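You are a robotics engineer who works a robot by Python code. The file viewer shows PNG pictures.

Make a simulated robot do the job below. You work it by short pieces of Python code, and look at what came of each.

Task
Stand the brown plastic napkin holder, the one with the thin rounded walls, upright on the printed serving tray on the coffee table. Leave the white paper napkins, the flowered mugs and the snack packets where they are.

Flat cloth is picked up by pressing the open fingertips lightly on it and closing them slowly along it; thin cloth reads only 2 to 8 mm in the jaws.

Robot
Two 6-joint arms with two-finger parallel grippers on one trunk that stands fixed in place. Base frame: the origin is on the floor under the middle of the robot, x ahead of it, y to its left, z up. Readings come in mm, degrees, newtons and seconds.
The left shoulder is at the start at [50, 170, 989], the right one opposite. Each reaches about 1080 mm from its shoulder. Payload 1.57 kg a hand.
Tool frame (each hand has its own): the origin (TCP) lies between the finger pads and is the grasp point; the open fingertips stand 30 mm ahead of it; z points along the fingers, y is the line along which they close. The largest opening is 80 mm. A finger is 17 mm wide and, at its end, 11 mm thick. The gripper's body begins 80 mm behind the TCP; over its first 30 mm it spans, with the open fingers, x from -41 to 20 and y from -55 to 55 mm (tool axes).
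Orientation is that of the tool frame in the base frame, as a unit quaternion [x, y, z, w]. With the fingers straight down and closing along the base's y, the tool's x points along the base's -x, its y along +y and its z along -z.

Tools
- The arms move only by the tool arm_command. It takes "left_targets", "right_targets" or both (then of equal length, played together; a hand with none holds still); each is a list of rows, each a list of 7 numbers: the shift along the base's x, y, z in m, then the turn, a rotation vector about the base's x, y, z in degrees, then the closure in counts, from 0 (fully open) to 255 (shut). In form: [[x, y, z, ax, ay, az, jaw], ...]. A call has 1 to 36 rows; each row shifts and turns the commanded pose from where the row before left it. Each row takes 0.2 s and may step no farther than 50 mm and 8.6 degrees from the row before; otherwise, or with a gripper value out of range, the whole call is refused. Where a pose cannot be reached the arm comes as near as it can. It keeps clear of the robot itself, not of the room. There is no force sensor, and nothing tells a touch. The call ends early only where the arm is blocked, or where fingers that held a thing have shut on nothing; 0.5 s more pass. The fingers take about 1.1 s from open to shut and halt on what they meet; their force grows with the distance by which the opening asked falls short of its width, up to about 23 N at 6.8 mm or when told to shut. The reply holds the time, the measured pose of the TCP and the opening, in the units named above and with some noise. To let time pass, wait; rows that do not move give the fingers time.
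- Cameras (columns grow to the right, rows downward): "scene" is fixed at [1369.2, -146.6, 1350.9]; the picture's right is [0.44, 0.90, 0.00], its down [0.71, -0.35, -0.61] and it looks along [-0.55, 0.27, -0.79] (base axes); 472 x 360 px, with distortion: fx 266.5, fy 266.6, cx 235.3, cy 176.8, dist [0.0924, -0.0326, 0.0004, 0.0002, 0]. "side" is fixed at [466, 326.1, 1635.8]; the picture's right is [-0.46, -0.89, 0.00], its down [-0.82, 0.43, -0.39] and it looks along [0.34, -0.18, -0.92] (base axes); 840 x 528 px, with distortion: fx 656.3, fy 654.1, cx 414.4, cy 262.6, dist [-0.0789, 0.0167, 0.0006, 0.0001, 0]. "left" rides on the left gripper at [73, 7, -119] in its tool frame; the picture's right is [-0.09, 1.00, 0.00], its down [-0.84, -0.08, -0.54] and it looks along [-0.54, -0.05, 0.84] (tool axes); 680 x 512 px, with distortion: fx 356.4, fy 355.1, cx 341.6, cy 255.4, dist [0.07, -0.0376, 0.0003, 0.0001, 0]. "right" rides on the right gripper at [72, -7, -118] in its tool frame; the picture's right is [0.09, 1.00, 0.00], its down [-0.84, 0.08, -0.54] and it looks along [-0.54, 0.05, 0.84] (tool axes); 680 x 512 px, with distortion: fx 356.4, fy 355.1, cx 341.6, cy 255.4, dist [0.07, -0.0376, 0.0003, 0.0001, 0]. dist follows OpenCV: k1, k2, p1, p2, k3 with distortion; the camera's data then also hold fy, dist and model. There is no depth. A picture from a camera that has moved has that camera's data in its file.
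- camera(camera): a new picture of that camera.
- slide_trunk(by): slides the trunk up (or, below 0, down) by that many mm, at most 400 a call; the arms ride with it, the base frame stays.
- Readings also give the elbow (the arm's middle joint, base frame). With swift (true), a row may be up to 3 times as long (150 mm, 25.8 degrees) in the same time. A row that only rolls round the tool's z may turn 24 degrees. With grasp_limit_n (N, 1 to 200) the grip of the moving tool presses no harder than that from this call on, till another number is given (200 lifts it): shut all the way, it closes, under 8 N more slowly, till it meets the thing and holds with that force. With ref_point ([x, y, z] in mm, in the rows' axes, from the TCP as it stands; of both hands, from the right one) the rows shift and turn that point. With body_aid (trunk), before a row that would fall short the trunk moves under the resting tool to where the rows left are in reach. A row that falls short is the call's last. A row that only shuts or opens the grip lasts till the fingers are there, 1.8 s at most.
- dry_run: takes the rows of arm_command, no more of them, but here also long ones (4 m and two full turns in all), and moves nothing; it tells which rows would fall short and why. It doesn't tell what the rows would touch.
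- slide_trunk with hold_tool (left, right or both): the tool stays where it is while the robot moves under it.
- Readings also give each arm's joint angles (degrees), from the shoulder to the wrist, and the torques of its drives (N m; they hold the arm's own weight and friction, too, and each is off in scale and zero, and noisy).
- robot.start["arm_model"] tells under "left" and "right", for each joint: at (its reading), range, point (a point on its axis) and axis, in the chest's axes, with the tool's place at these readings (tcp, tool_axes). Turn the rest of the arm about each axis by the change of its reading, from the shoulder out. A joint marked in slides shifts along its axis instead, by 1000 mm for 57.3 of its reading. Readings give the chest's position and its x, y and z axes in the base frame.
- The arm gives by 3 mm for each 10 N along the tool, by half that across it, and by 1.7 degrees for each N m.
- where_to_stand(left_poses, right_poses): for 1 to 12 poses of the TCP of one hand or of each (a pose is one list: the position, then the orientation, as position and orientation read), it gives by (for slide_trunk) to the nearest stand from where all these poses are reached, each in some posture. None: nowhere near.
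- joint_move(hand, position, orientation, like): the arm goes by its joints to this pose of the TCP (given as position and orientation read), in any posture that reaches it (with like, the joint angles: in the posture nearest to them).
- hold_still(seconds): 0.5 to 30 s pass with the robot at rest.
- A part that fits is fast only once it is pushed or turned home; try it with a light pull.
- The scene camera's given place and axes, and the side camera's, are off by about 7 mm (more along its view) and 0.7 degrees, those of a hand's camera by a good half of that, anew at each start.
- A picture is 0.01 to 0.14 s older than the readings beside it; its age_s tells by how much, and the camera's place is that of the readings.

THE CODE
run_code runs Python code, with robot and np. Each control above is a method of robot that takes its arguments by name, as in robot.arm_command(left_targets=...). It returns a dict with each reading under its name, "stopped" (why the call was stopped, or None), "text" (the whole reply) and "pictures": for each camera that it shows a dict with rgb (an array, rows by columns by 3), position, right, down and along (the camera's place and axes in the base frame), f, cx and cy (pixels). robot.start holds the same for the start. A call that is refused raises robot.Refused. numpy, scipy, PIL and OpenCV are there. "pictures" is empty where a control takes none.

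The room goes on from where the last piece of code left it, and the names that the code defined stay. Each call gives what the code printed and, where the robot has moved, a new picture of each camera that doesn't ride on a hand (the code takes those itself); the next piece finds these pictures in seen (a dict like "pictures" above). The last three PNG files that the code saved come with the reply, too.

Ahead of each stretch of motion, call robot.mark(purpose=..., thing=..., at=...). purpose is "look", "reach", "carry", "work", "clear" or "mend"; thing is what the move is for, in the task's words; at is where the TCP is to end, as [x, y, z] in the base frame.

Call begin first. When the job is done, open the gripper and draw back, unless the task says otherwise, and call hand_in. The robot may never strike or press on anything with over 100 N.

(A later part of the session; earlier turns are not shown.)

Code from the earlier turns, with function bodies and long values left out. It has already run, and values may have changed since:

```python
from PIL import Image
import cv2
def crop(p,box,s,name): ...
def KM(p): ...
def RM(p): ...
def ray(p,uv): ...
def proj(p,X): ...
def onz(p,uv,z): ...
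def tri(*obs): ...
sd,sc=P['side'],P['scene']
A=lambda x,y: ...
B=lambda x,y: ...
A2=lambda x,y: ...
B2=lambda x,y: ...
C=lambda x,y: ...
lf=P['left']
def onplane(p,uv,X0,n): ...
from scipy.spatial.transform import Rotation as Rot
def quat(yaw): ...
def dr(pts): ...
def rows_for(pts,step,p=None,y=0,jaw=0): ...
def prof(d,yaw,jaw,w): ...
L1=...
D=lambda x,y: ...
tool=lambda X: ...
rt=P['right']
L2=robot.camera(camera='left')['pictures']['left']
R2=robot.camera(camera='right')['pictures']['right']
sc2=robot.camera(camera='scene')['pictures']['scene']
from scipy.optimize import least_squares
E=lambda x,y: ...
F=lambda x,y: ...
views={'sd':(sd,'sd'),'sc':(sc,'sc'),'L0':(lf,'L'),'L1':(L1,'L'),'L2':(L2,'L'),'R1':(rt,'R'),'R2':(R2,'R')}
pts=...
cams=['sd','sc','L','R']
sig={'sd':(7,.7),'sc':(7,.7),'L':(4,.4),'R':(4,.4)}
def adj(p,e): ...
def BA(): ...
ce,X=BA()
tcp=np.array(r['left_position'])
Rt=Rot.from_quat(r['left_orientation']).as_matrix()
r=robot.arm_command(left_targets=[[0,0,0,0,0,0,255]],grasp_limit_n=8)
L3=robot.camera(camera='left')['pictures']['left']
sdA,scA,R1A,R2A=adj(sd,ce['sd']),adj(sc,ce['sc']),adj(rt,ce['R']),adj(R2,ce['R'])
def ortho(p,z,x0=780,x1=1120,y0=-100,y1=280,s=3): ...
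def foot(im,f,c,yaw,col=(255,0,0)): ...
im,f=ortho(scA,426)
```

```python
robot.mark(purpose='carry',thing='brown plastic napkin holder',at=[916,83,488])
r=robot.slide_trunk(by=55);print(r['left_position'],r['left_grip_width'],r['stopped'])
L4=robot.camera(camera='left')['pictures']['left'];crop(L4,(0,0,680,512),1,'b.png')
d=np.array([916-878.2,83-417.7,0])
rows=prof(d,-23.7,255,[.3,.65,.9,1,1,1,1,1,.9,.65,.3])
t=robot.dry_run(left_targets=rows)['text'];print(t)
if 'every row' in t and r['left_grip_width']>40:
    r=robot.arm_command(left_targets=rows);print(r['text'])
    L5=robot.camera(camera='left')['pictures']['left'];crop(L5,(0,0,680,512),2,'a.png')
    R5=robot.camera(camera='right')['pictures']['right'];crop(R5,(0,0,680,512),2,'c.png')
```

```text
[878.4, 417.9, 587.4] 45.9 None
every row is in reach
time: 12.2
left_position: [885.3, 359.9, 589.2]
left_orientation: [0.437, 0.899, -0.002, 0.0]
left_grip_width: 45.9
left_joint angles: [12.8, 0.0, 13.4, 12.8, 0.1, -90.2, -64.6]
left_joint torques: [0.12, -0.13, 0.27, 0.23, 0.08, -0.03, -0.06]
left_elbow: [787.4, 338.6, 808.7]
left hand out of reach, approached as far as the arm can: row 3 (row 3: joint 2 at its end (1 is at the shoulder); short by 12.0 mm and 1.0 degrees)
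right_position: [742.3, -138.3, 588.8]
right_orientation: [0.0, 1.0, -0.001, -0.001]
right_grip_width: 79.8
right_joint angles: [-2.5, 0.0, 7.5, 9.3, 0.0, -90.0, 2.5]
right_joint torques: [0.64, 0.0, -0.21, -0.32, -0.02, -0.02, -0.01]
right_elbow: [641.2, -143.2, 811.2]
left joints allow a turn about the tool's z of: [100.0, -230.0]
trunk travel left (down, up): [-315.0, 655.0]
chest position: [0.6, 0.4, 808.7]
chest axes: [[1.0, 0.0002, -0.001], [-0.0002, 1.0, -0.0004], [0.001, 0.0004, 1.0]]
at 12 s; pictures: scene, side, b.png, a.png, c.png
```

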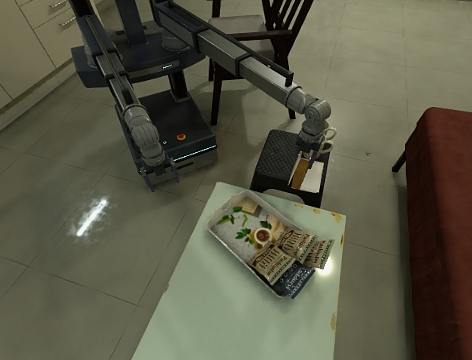

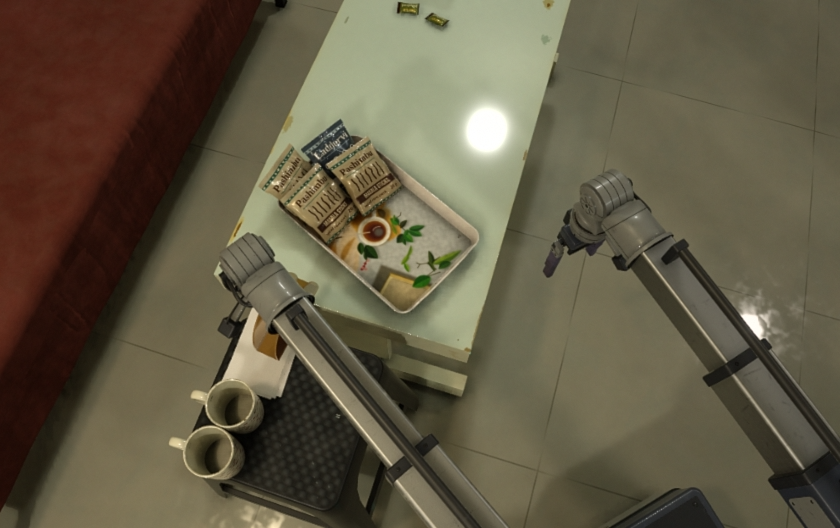

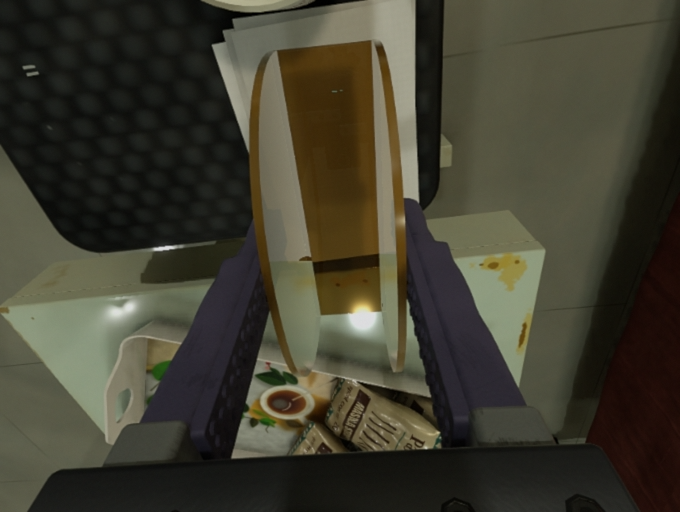

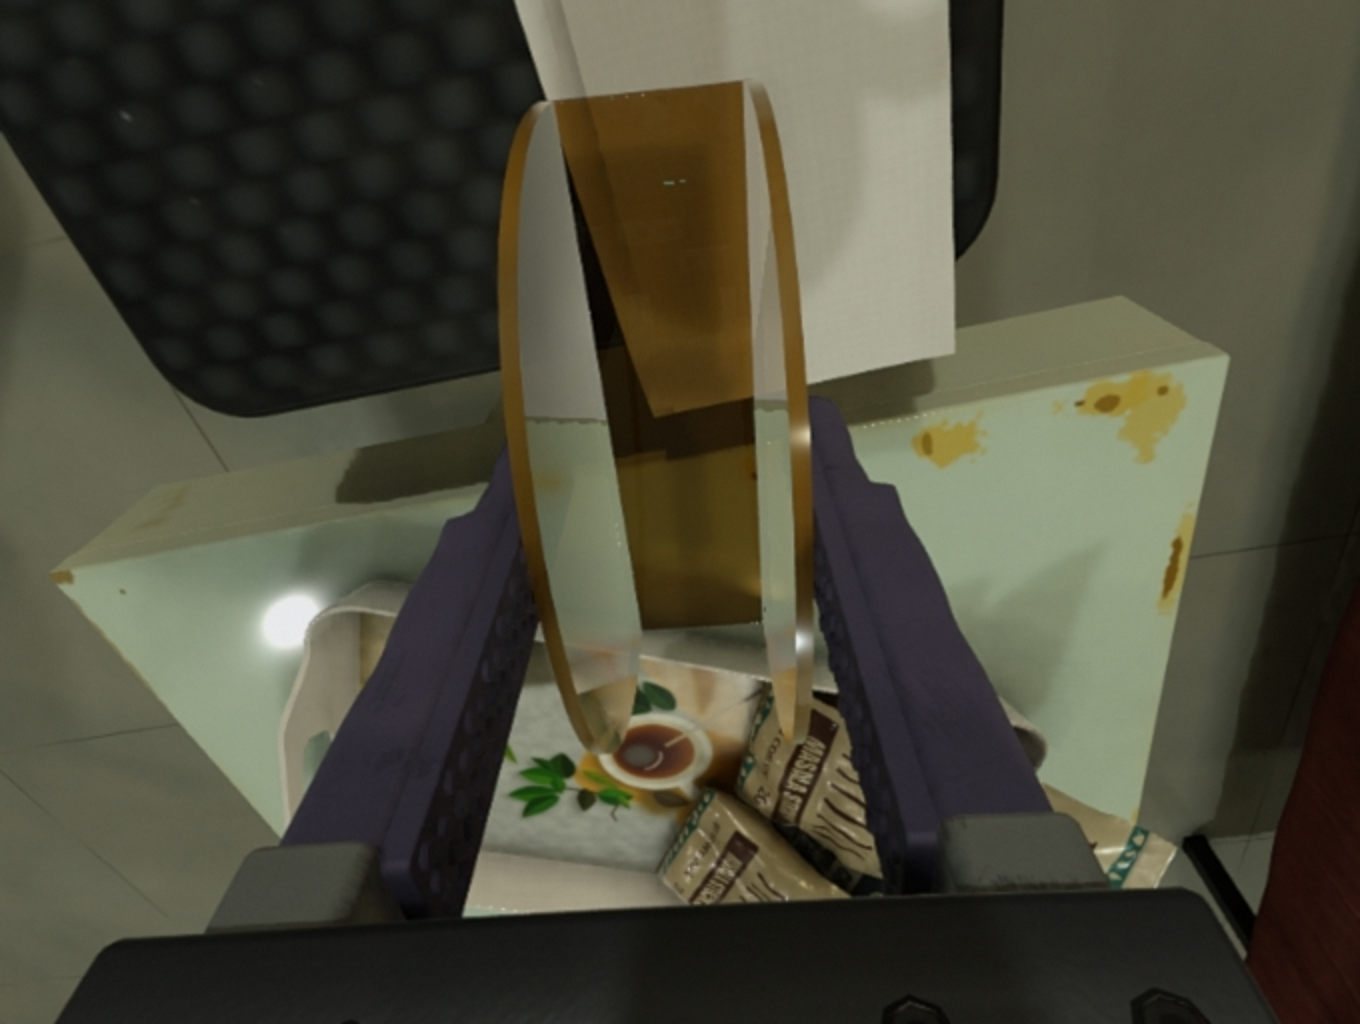

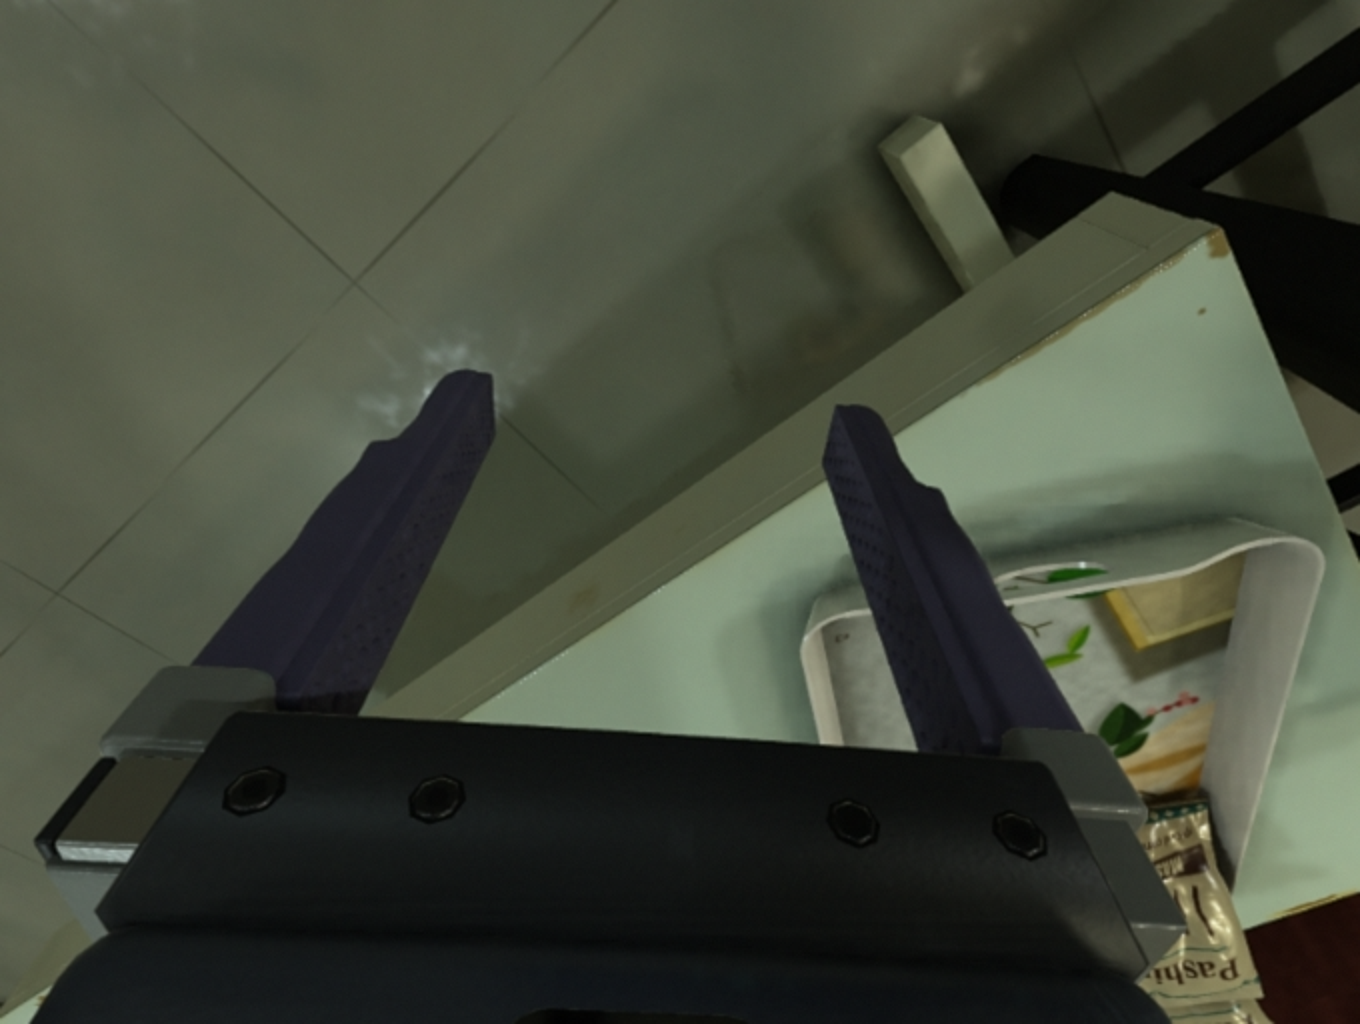

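```python
d=np.array([916-885.3,84-359.9,0])
rows=prof(d,-19.2,255,[.4,.8,1,1,1,1,.8,.35])
print(max(np.linalg.norm(q[:3]) for q in rows))
t=robot.dry_run(left_targets=rows)['text'];print(t)
if 'every row' in t:
    robot.mark(purpose='carry',thing='brown plastic napkin holder',at=[916,84,488])
    r=robot.arm_command(left_targets=rows);print(r['text'])
    L6=robot.camera(camera='left')['pictures']['left'];crop(L6,(0,0,680,512),2,'a.png')
    R6=robot.camera(camera='right')['pictures']['right'];crop(R6,(0,0,680,512),2,'c.png')
```

```text
0.04371697224588322
every row is in reach
time: 13.1
left_position: [893.1, 285.6, 588.8]
left_orientation: [0.474, 0.881, 0.001, -0.003]
left_grip_width: 45.9
left_joint angles: [7.8, 0.0, 13.2, 12.6, -0.2, -90.2, -64.5]
left_joint torques: [0.49, -0.13, 0.39, 0.27, 0.04, -0.06, -0.01]
left_elbow: [793.5, 273.3, 809.2]
left hand out of reach, approached as far as the arm can: row 3 (row 3: the arm is stretched; short by 22.0 mm and 2.0 degrees)
right_position: [742.4, -138.3, 588.7]
right_orientation: [0.0, 1.0, -0.001, -0.001]
right_grip_width: 79.8
right_joint angles: [-2.6, 0.0, 7.5, 9.3, 0.0, -90.0, 2.5]
right_joint torques: [0.23, 0.01, 0.1, -0.29, 0.01, -0.01, -0.01]
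right_elbow: [641.2, -143.7, 810.9]
left joints allow a turn about the tool's z of: [100.0, -230.0]
trunk travel left (down, up): [-315.0, 655.0]
chest position: [0.7, 0.2, 808.7]
chest axes: [[1.0, 0.0003, -0.0011], [-0.0003, 1.0, -0.0002], [0.0011, 0.0002, 1.0]]
at 13 s; pictures: scene, side, a.png, c.png
```

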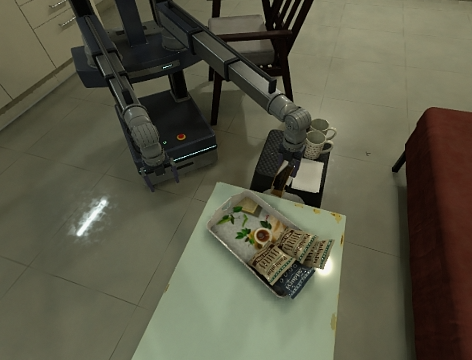

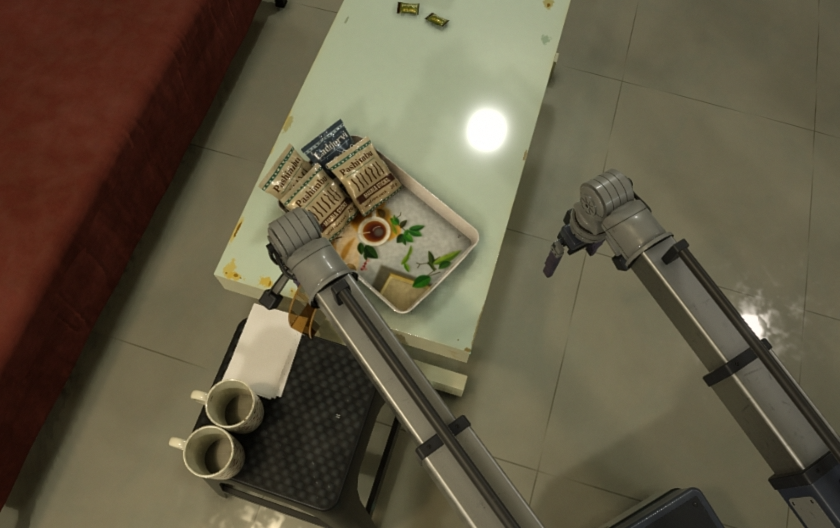

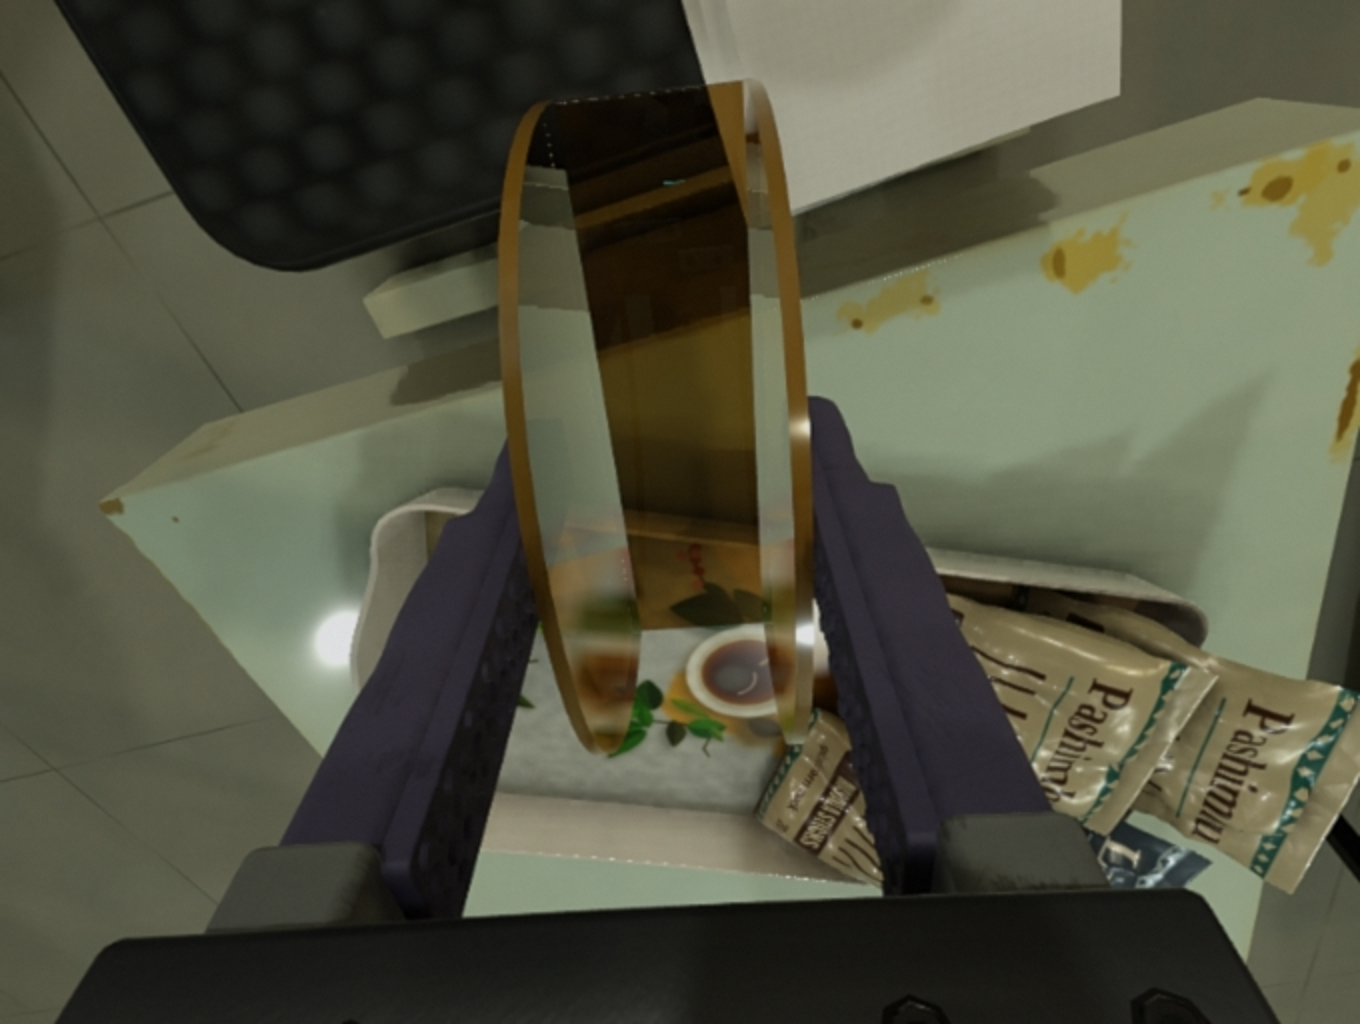

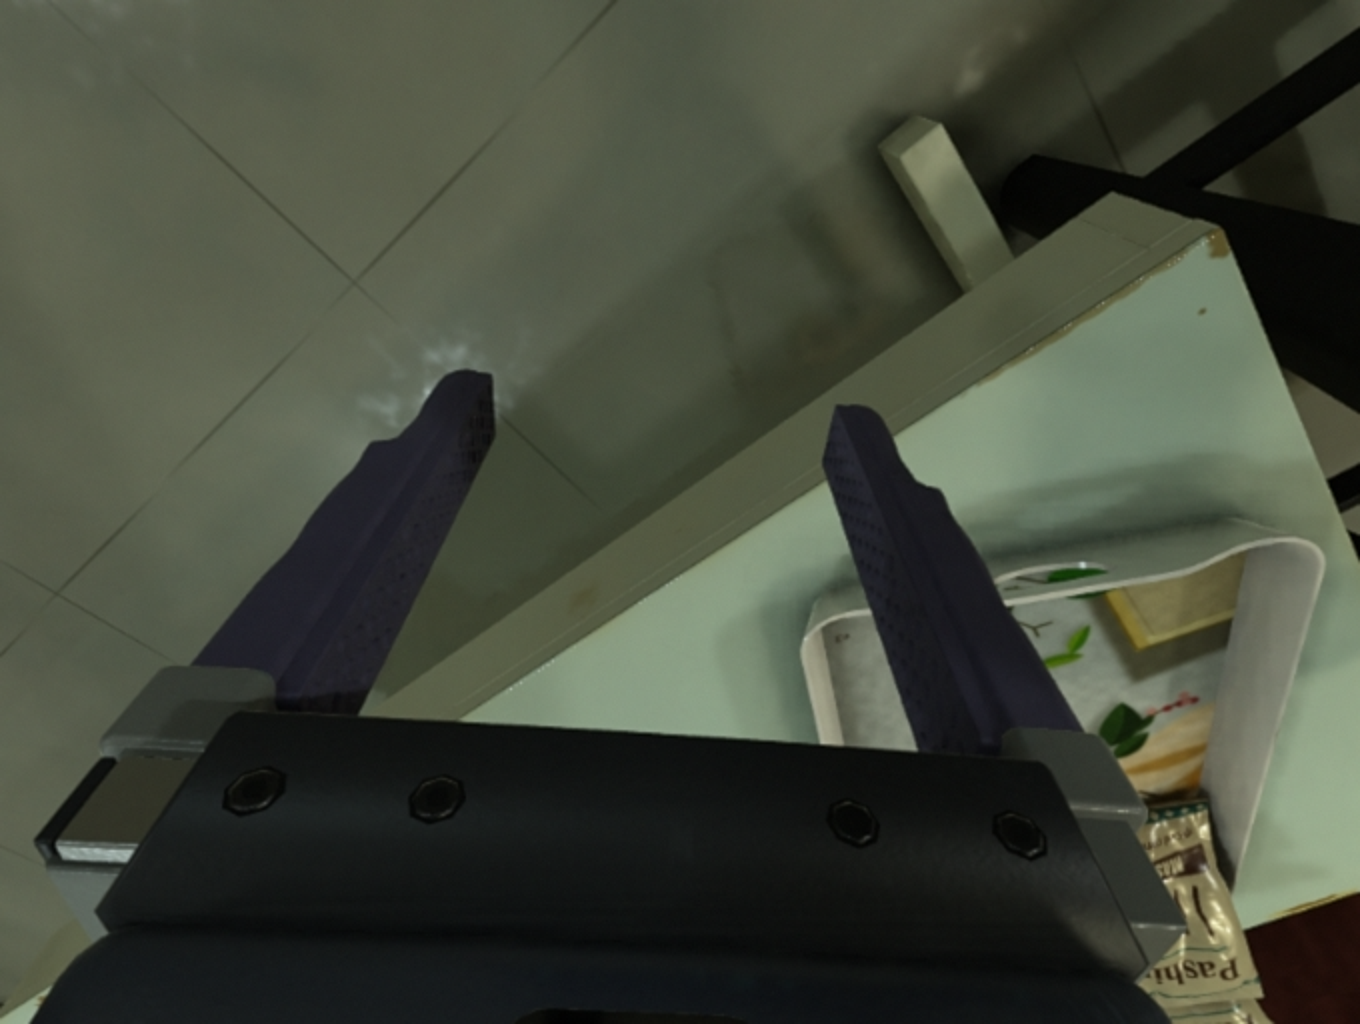

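```python
robot.mark(purpose='carry',thing='brown plastic napkin holder',at=[916,84,488])
done=False
for tgt in ([916,84,588.5],[912,84,588.5]):
    try:
        r=robot.joint_move(hand='left',position=tgt,orientation=quat(-71),like=[-5.7,0,13.6,13.3,0,-90,-65.3]);print(r['text']);done=True;break
    except robot.Refused as e: print(tgt,e)
if done:
    L6=robot.camera(camera='left')['pictures']['left'];crop(L6,(0,0,680,512),2,'a.png')
    R6=robot.camera(camera='right')['pictures']['right'];crop(R6,(0,0,680,512),2,'c.png')
```

```text
time: 14.3
left_position: [916.0, 83.8, 588.8]
left_orientation: [0.58, 0.815, -0.002, 0.0]
left_grip_width: 45.9
left_joint angles: [-5.7, 0.0, 13.6, 13.3, 0.1, -90.0, -65.2]
left_joint torques: [0.28, -0.13, 0.13, 0.02, -0.04, 0.06, -0.02]
left_elbow: [817.3, 94.1, 812.1]
right_position: [742.1, -139.8, 589.0]
right_orientation: [0.0, 1.0, -0.001, -0.001]
right_grip_width: 79.8
right_joint angles: [-2.5, 0.0, 7.5, 9.3, 0.0, -90.0, 2.5]
right_joint torques: [0.59, 0.01, -0.2, -0.35, 0.02, -0.02, -0.02]
right_elbow: [640.3, -144.7, 808.0]
trunk travel left (down, up): [-315.0, 655.0]
chest position: [0.7, -0.0, 808.7]
chest axes: [[1.0, 0.0004, -0.0011], [-0.0004, 1.0, 0.0001], [0.0011, -0.0001, 1.0]]
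at 14 s; pictures: scene, side, a.png, c.png
```

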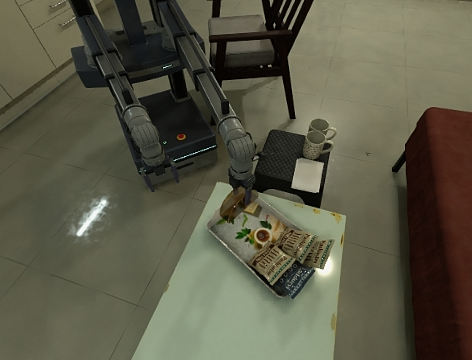

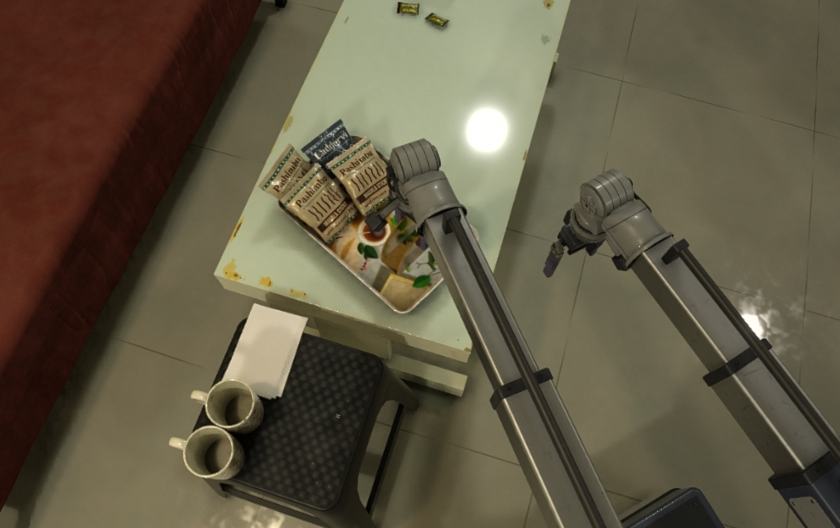

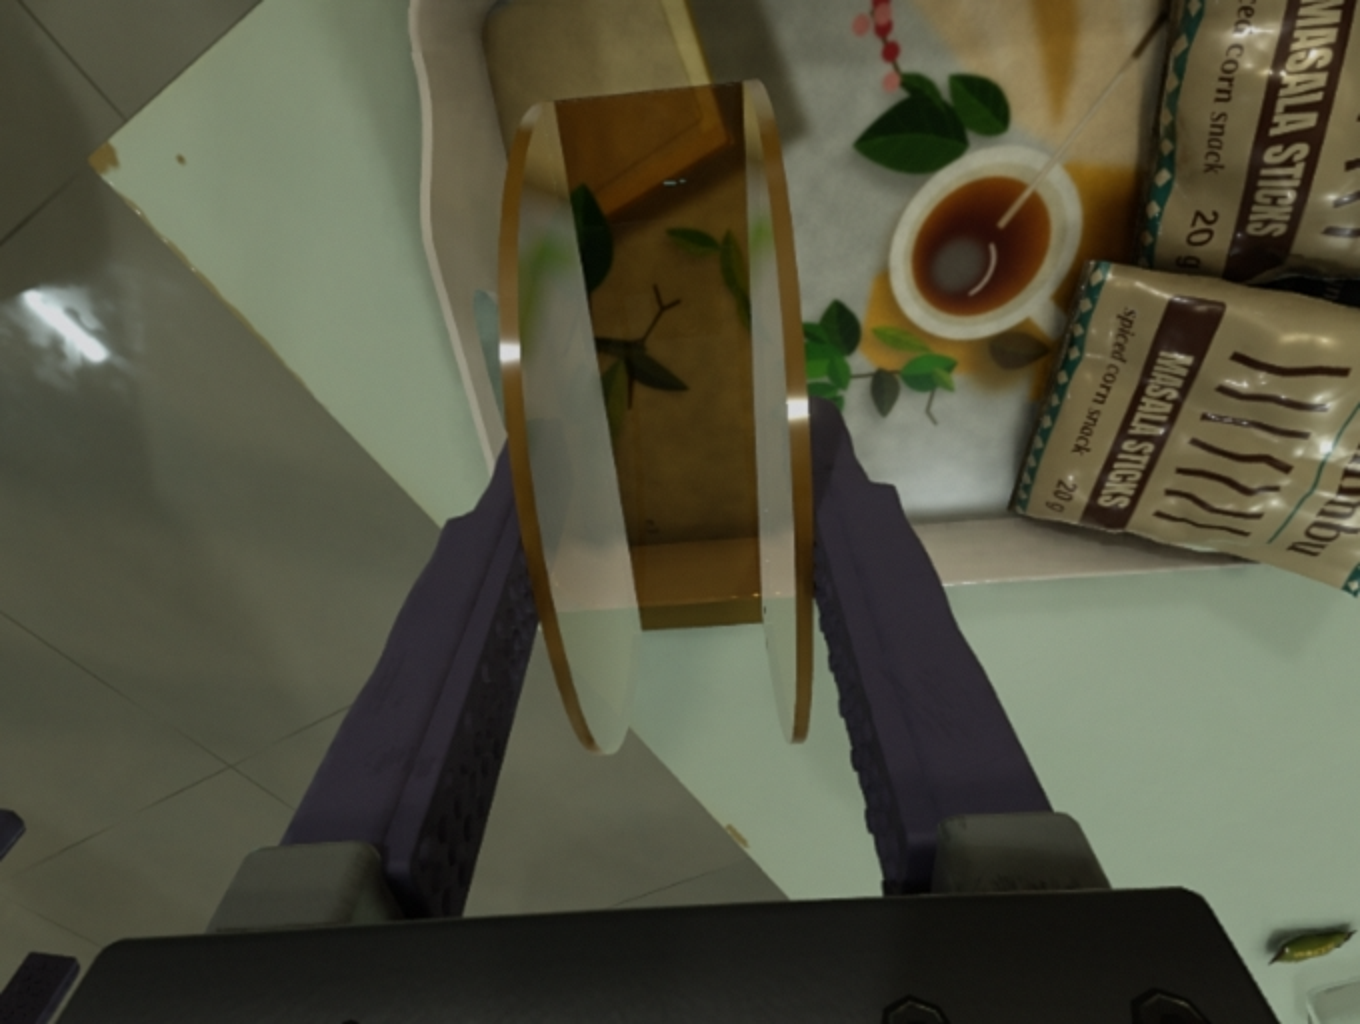

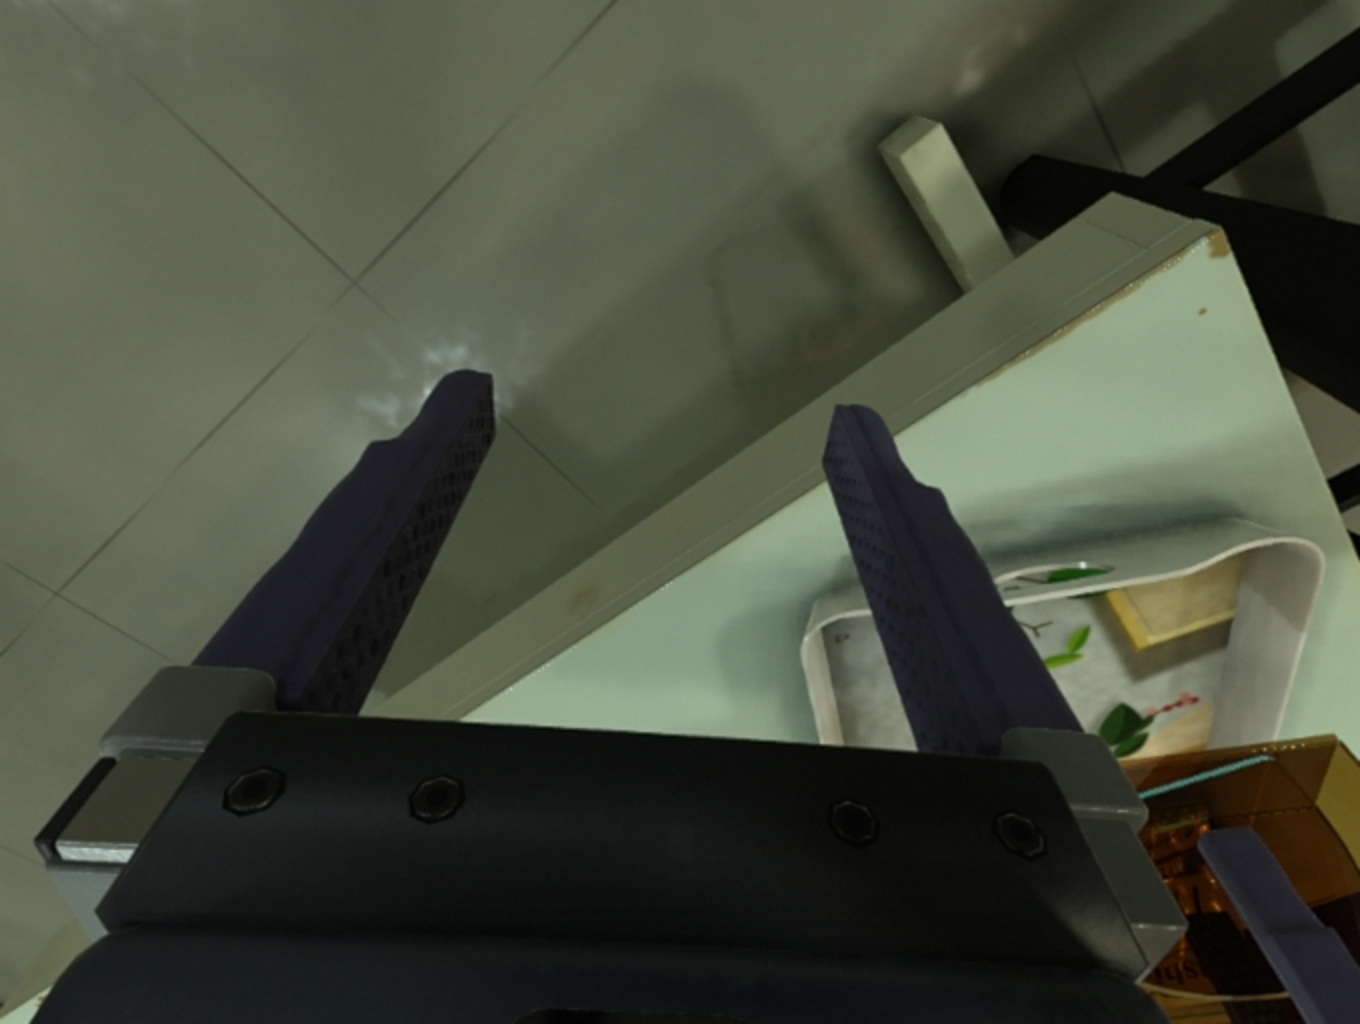

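```python
views.update({'L4':(L4,'L'),'L5':(L5,'L'),'L6':(L6,'L'),'R6':(R6,'R')})
pts['cup'].update({'L6':D(984,244),'L5':D(655,751)})
pts['book'].update({'L6':D(730,143),'R6':D(1138,650)})
pts['spot'].update({'L6':D(181,159),'R6':D(1202,311),'L5':D(122,591)})
pts['speck'].update({'L6':D(651,528),'R6':D(842,637)})
pts['berries'].update({'R6':D(1180,703)})
pts['stain'].update({'L5':D(926,443)})
pts['tcorner'].update({'L5':D(1228,354),'L4':(544,249)})
pts['nap_far'].update({'L5':D(654,417)})
pts['nap_farl'].update({'L5':D(955,352)})
pts['nap_a'].update({'L4':(212,44)})
pts['twig']={'L6':D(663,306),'R6':D(1039,626),'R2':D(1086,707),'R1':F(492,313),'sd':A2(718,657)}
ce,X=BA()
tcp=np.array(r['left_position']);Rt=Rot.from_quat(r['left_orientation']).as_matrix()
R6A=adj(R6,ce['R']);L6A=adj(L6,ce['L'])
for a in [(1334,736),(1120,760)]:
    Q=onplane(R6A,D(*a),tcp+Rt@np.array([0,-23.3,0]),Rt[:,1]);print(Q.round(1),tool(Q))
for a in [(1205,832),(1250,828)]:
    Q=onplane(R6A,D(*a),tcp+Rt@np.array([0,-33,0]),Rt[:,1]);print('tip',Q.round(1),tool(Q))
crop(R6,(540,340,680,512),6,'a.png')
im,f=ortho(L6A,425);foot(im,f,tcp[:2],-71);Image.fromarray(im).save('b.png')
```

```text
[[ 2.740e+00 -1.130e+00 -3.700e-01 -2.300e-01 -3.700e-01  2.100e-01]
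 [-2.750e+00  1.440e+00 -3.600e-01  4.400e-01  7.500e-01 -7.700e-01]
 [-1.450e+00 -2.960e+00  6.710e+00  3.000e-01  2.700e-01  9.000e-02]
 [ 2.240e+00  1.910e+00 -1.277e+01  9.000e-02 -2.700e-01  1.000e-02]] 0.6574996678870012
nap_a [781.4 419.4 463.3]
nap_b [782.8 428.9 462.5]
nap_c [785.  437.  463.5]
nap_far [898.5 314.9 457.8]
nap_farl [968.2 394.5 468.1]
hb_nr [815.9 447.7 473.7]
hb_nl [844.7 474.4 470.7]
hb_fr [917.4 337.9 470.5]
cup [1017.1  118.8  425.7]
book [918.8 129.3 427.1]
berries [956.6 169.9 427. ]
spot [737.7  76.8 423. ]
stain [1012.9  352.7  420.3]
tcorner [1082.7  445.7  420.4]
mug2 [726.7 550.4 560.9]
mug1 [782.6 490.5 562.2]
speck [926.5 -31.6 426.9]
twig [908.8  70.3 426.8]
[873.2 135.4 522.5] [ 62.9 -23.3  66.2]
[899.   60.9 520.1] [-15.9 -23.3  68.8]
tip [887.2  65.8 559.9] [ -7.5 -33.   29.1]
tip [882.4  79.6 560.5] [  7.1 -33.   28.4]
at 14 s; pictures: a.png, b.png
```

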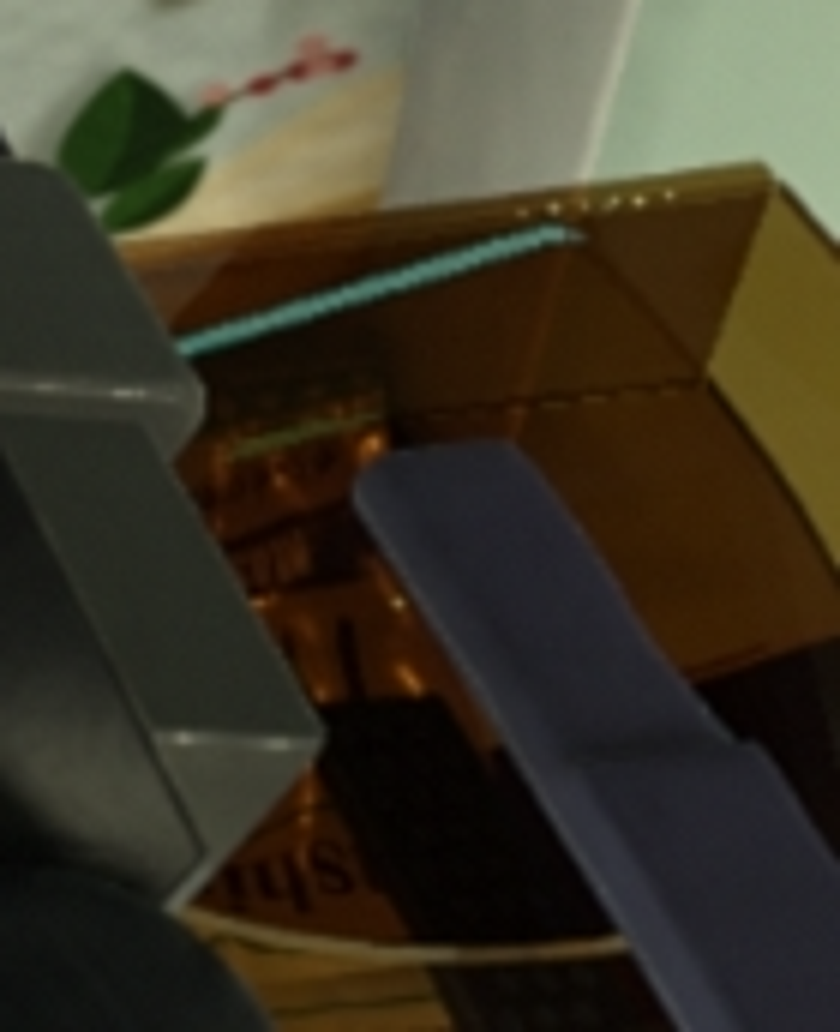

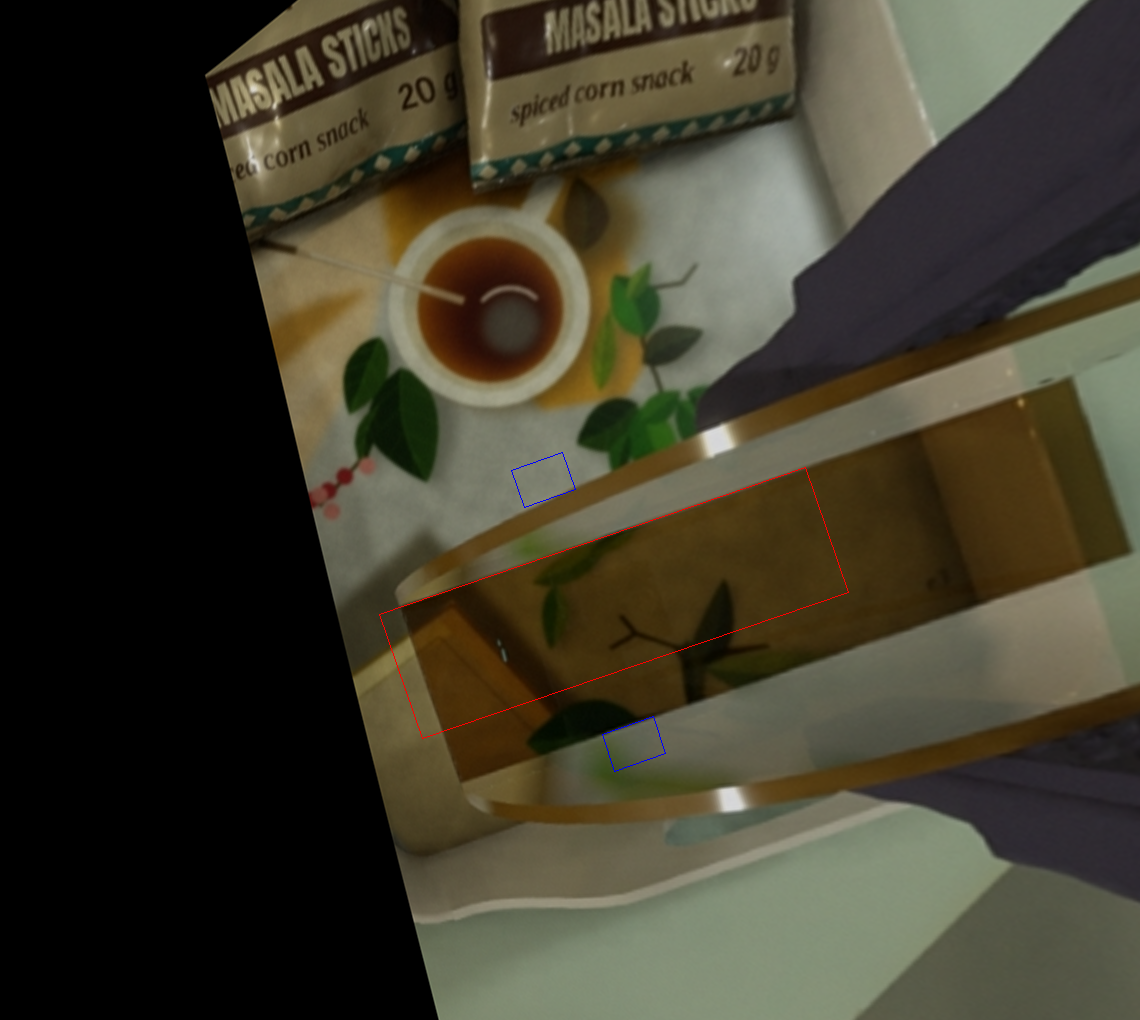

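```python
robot.mark(purpose='carry',thing='brown plastic napkin holder',at=[916,84,492])
r=robot.slide_trunk(by=-97);print(r['text'])
L7=robot.camera(camera='left')['pictures']['left'];crop(L7,(0,0,680,512),2,'a.png')
R7=robot.camera(camera='right')['pictures']['right'];crop(R7,(400,300,680,512),4,'b.png')
sc7=robot.camera(camera='scene')['pictures']['scene'];crop(sc7,(195,165,295,255),9,'c.png')
```

```text
time: 16.0
left_position: [916.8, 84.2, 491.3]
left_orientation: [0.58, 0.815, -0.002, 0.001]
left_grip_width: 45.9
left_joint angles: [-5.6, 0.0, 13.6, 13.3, 0.2, -90.0, -65.3]
left_joint torques: [0.39, -0.13, 0.27, 0.24, 0.08, -0.07, 0.01]
left_elbow: [816.2, 92.4, 711.7]
right_position: [743.4, -138.7, 490.8]
right_orientation: [0.0, 1.0, -0.001, -0.001]
right_grip_width: 79.8
right_joint angles: [-2.6, 0.0, 7.5, 9.3, 0.0, -90.0, 2.6]
right_joint torques: [-0.19, 0.04, 0.22, -0.12, -0.04, -0.03, 0.0]
right_elbow: [641.8, -143.0, 710.3]
trunk travel left (down, up): [-218.0, 752.0]
chest position: [2.3, -1.1, 712.1]
chest axes: [[1.0, 0.0, -0.0011], [0.0, 1.0, 0.0001], [0.0011, -0.0001, 1.0]]
at 16 s; pictures: scene, side, a.png, b.png, c.png
```

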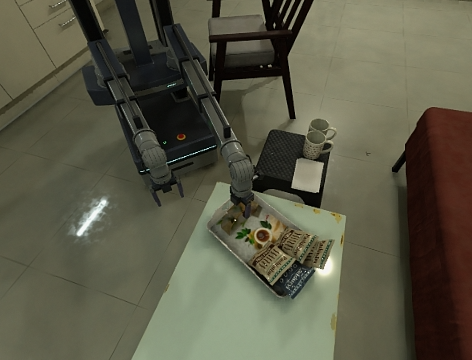

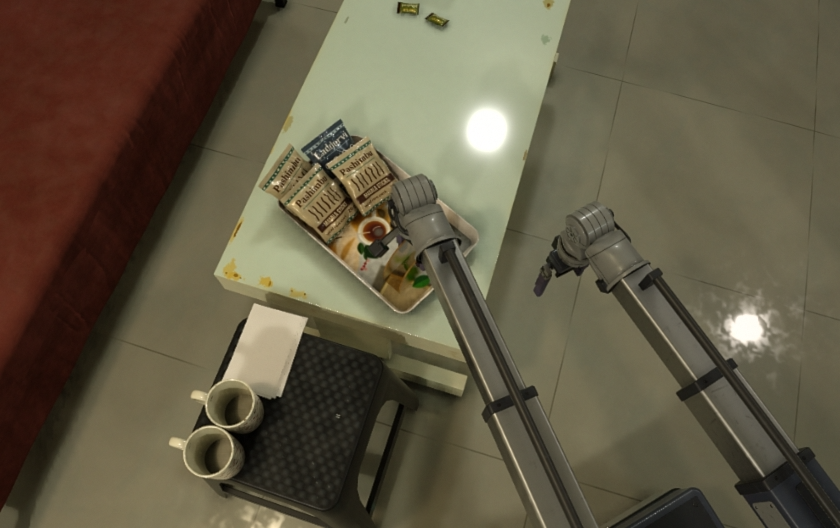

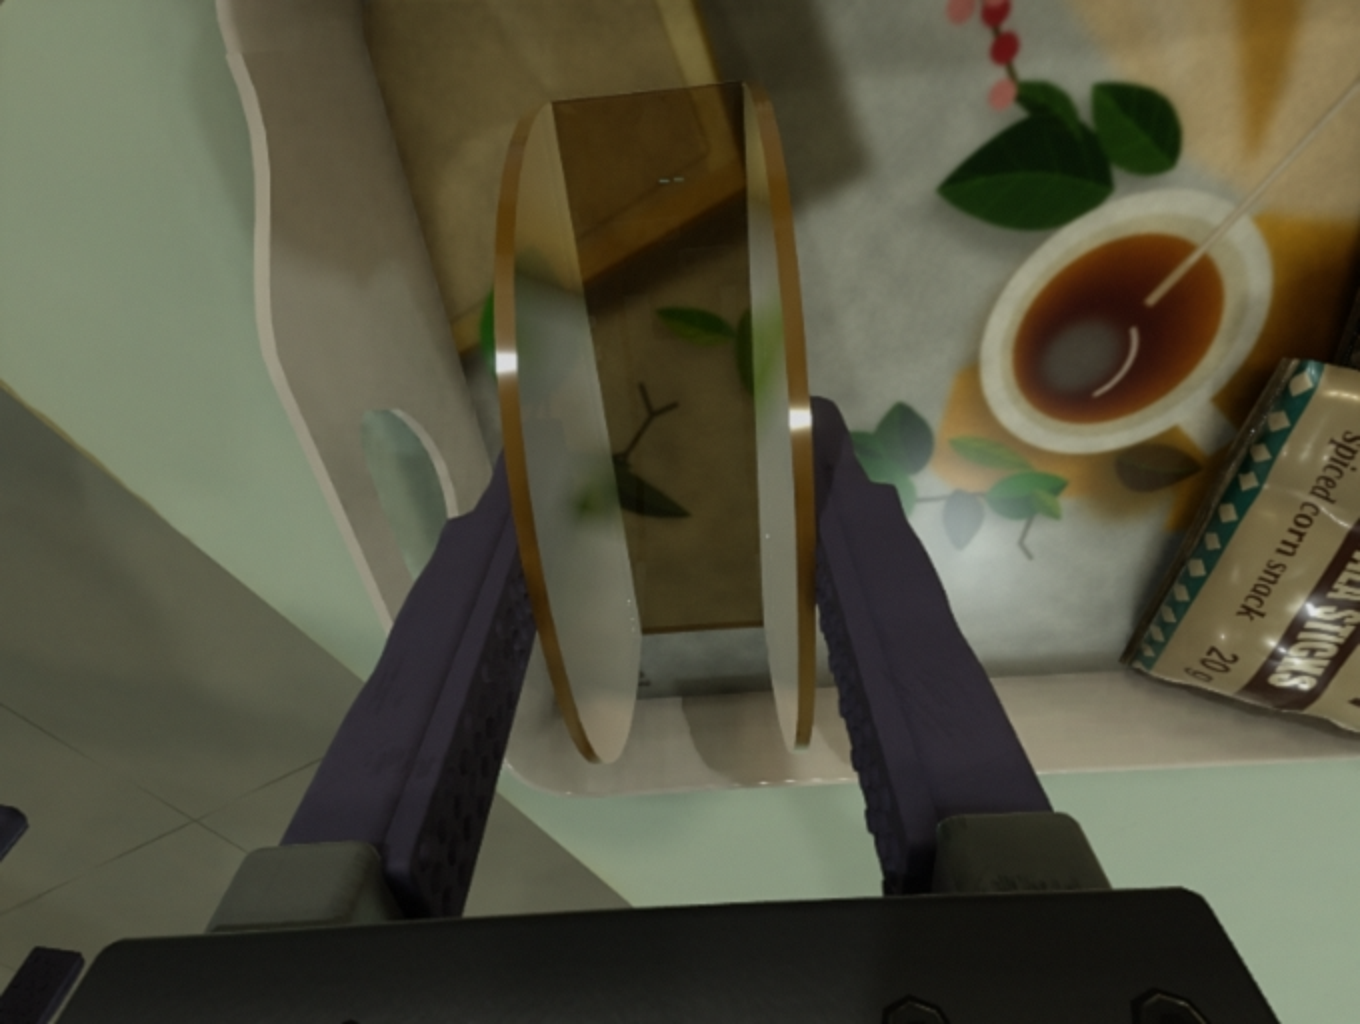

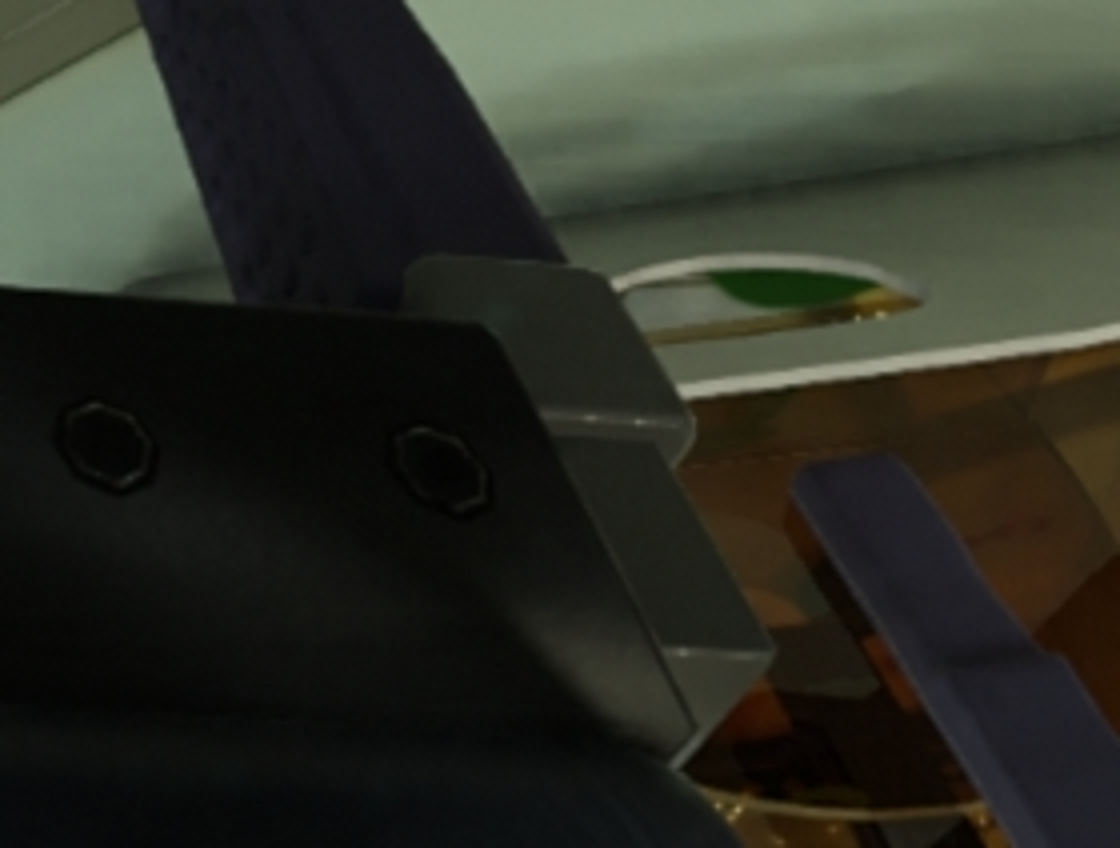

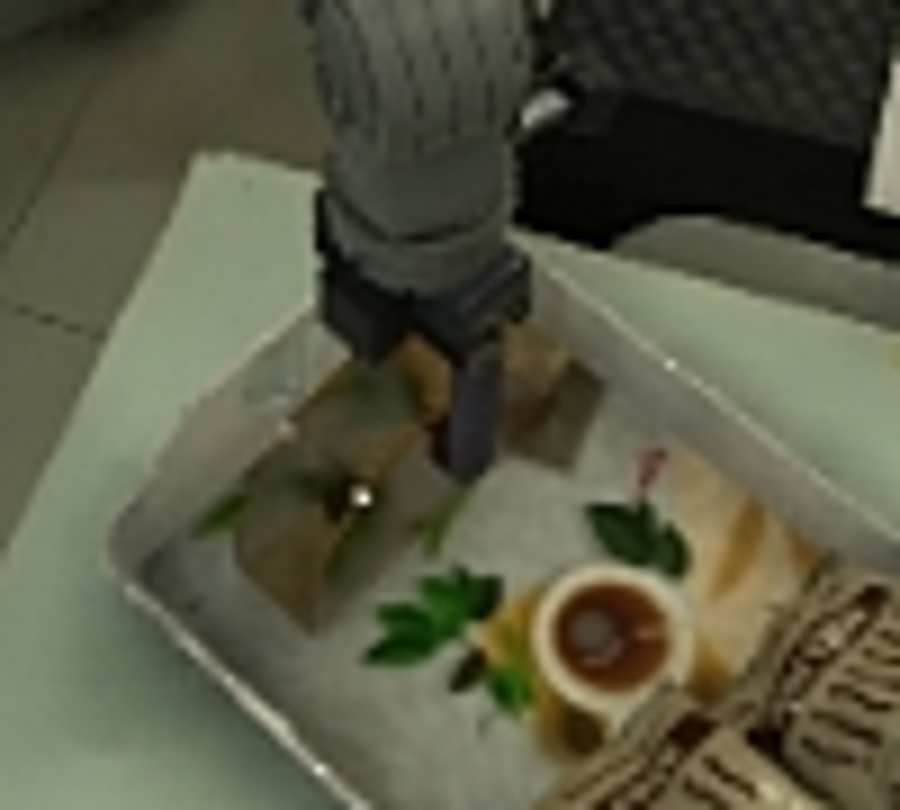

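```python
robot.mark(purpose='clear',thing='brown plastic napkin holder',at=[916,84,660])
r=robot.arm_command(left_targets=[[0,0,0,0,0,0,0]]);print(r['left_position'],r['left_grip_width'],r['stopped'])
if r['left_grip_width']>65:
    r=robot.slide_trunk(by=170);print(r['left_position'],r['left_grip_width'],r['stopped'])
L8=robot.camera(camera='left')['pictures']['left'];crop(L8,(0,0,680,512),2,'a.png')
R8=robot.camera(camera='right')['pictures']['right'];crop(R8,(360,180,680,420),4,'b.png')
sd8=robot.camera(camera='side')['pictures']['side']
Image.fromarray(np.hstack([sd['rgb'][100:500,160:500],sd8['rgb'][100:500,160:500]])).resize((1360,800),Image.BICUBIC).save('c.png')
```

```text
[917.2, 84.2, 491.5] 79.7 None
[916.3, 83.7, 661.7] 79.7 None
at 19 s; pictures: scene, side, a.png, b.png, c.png
```

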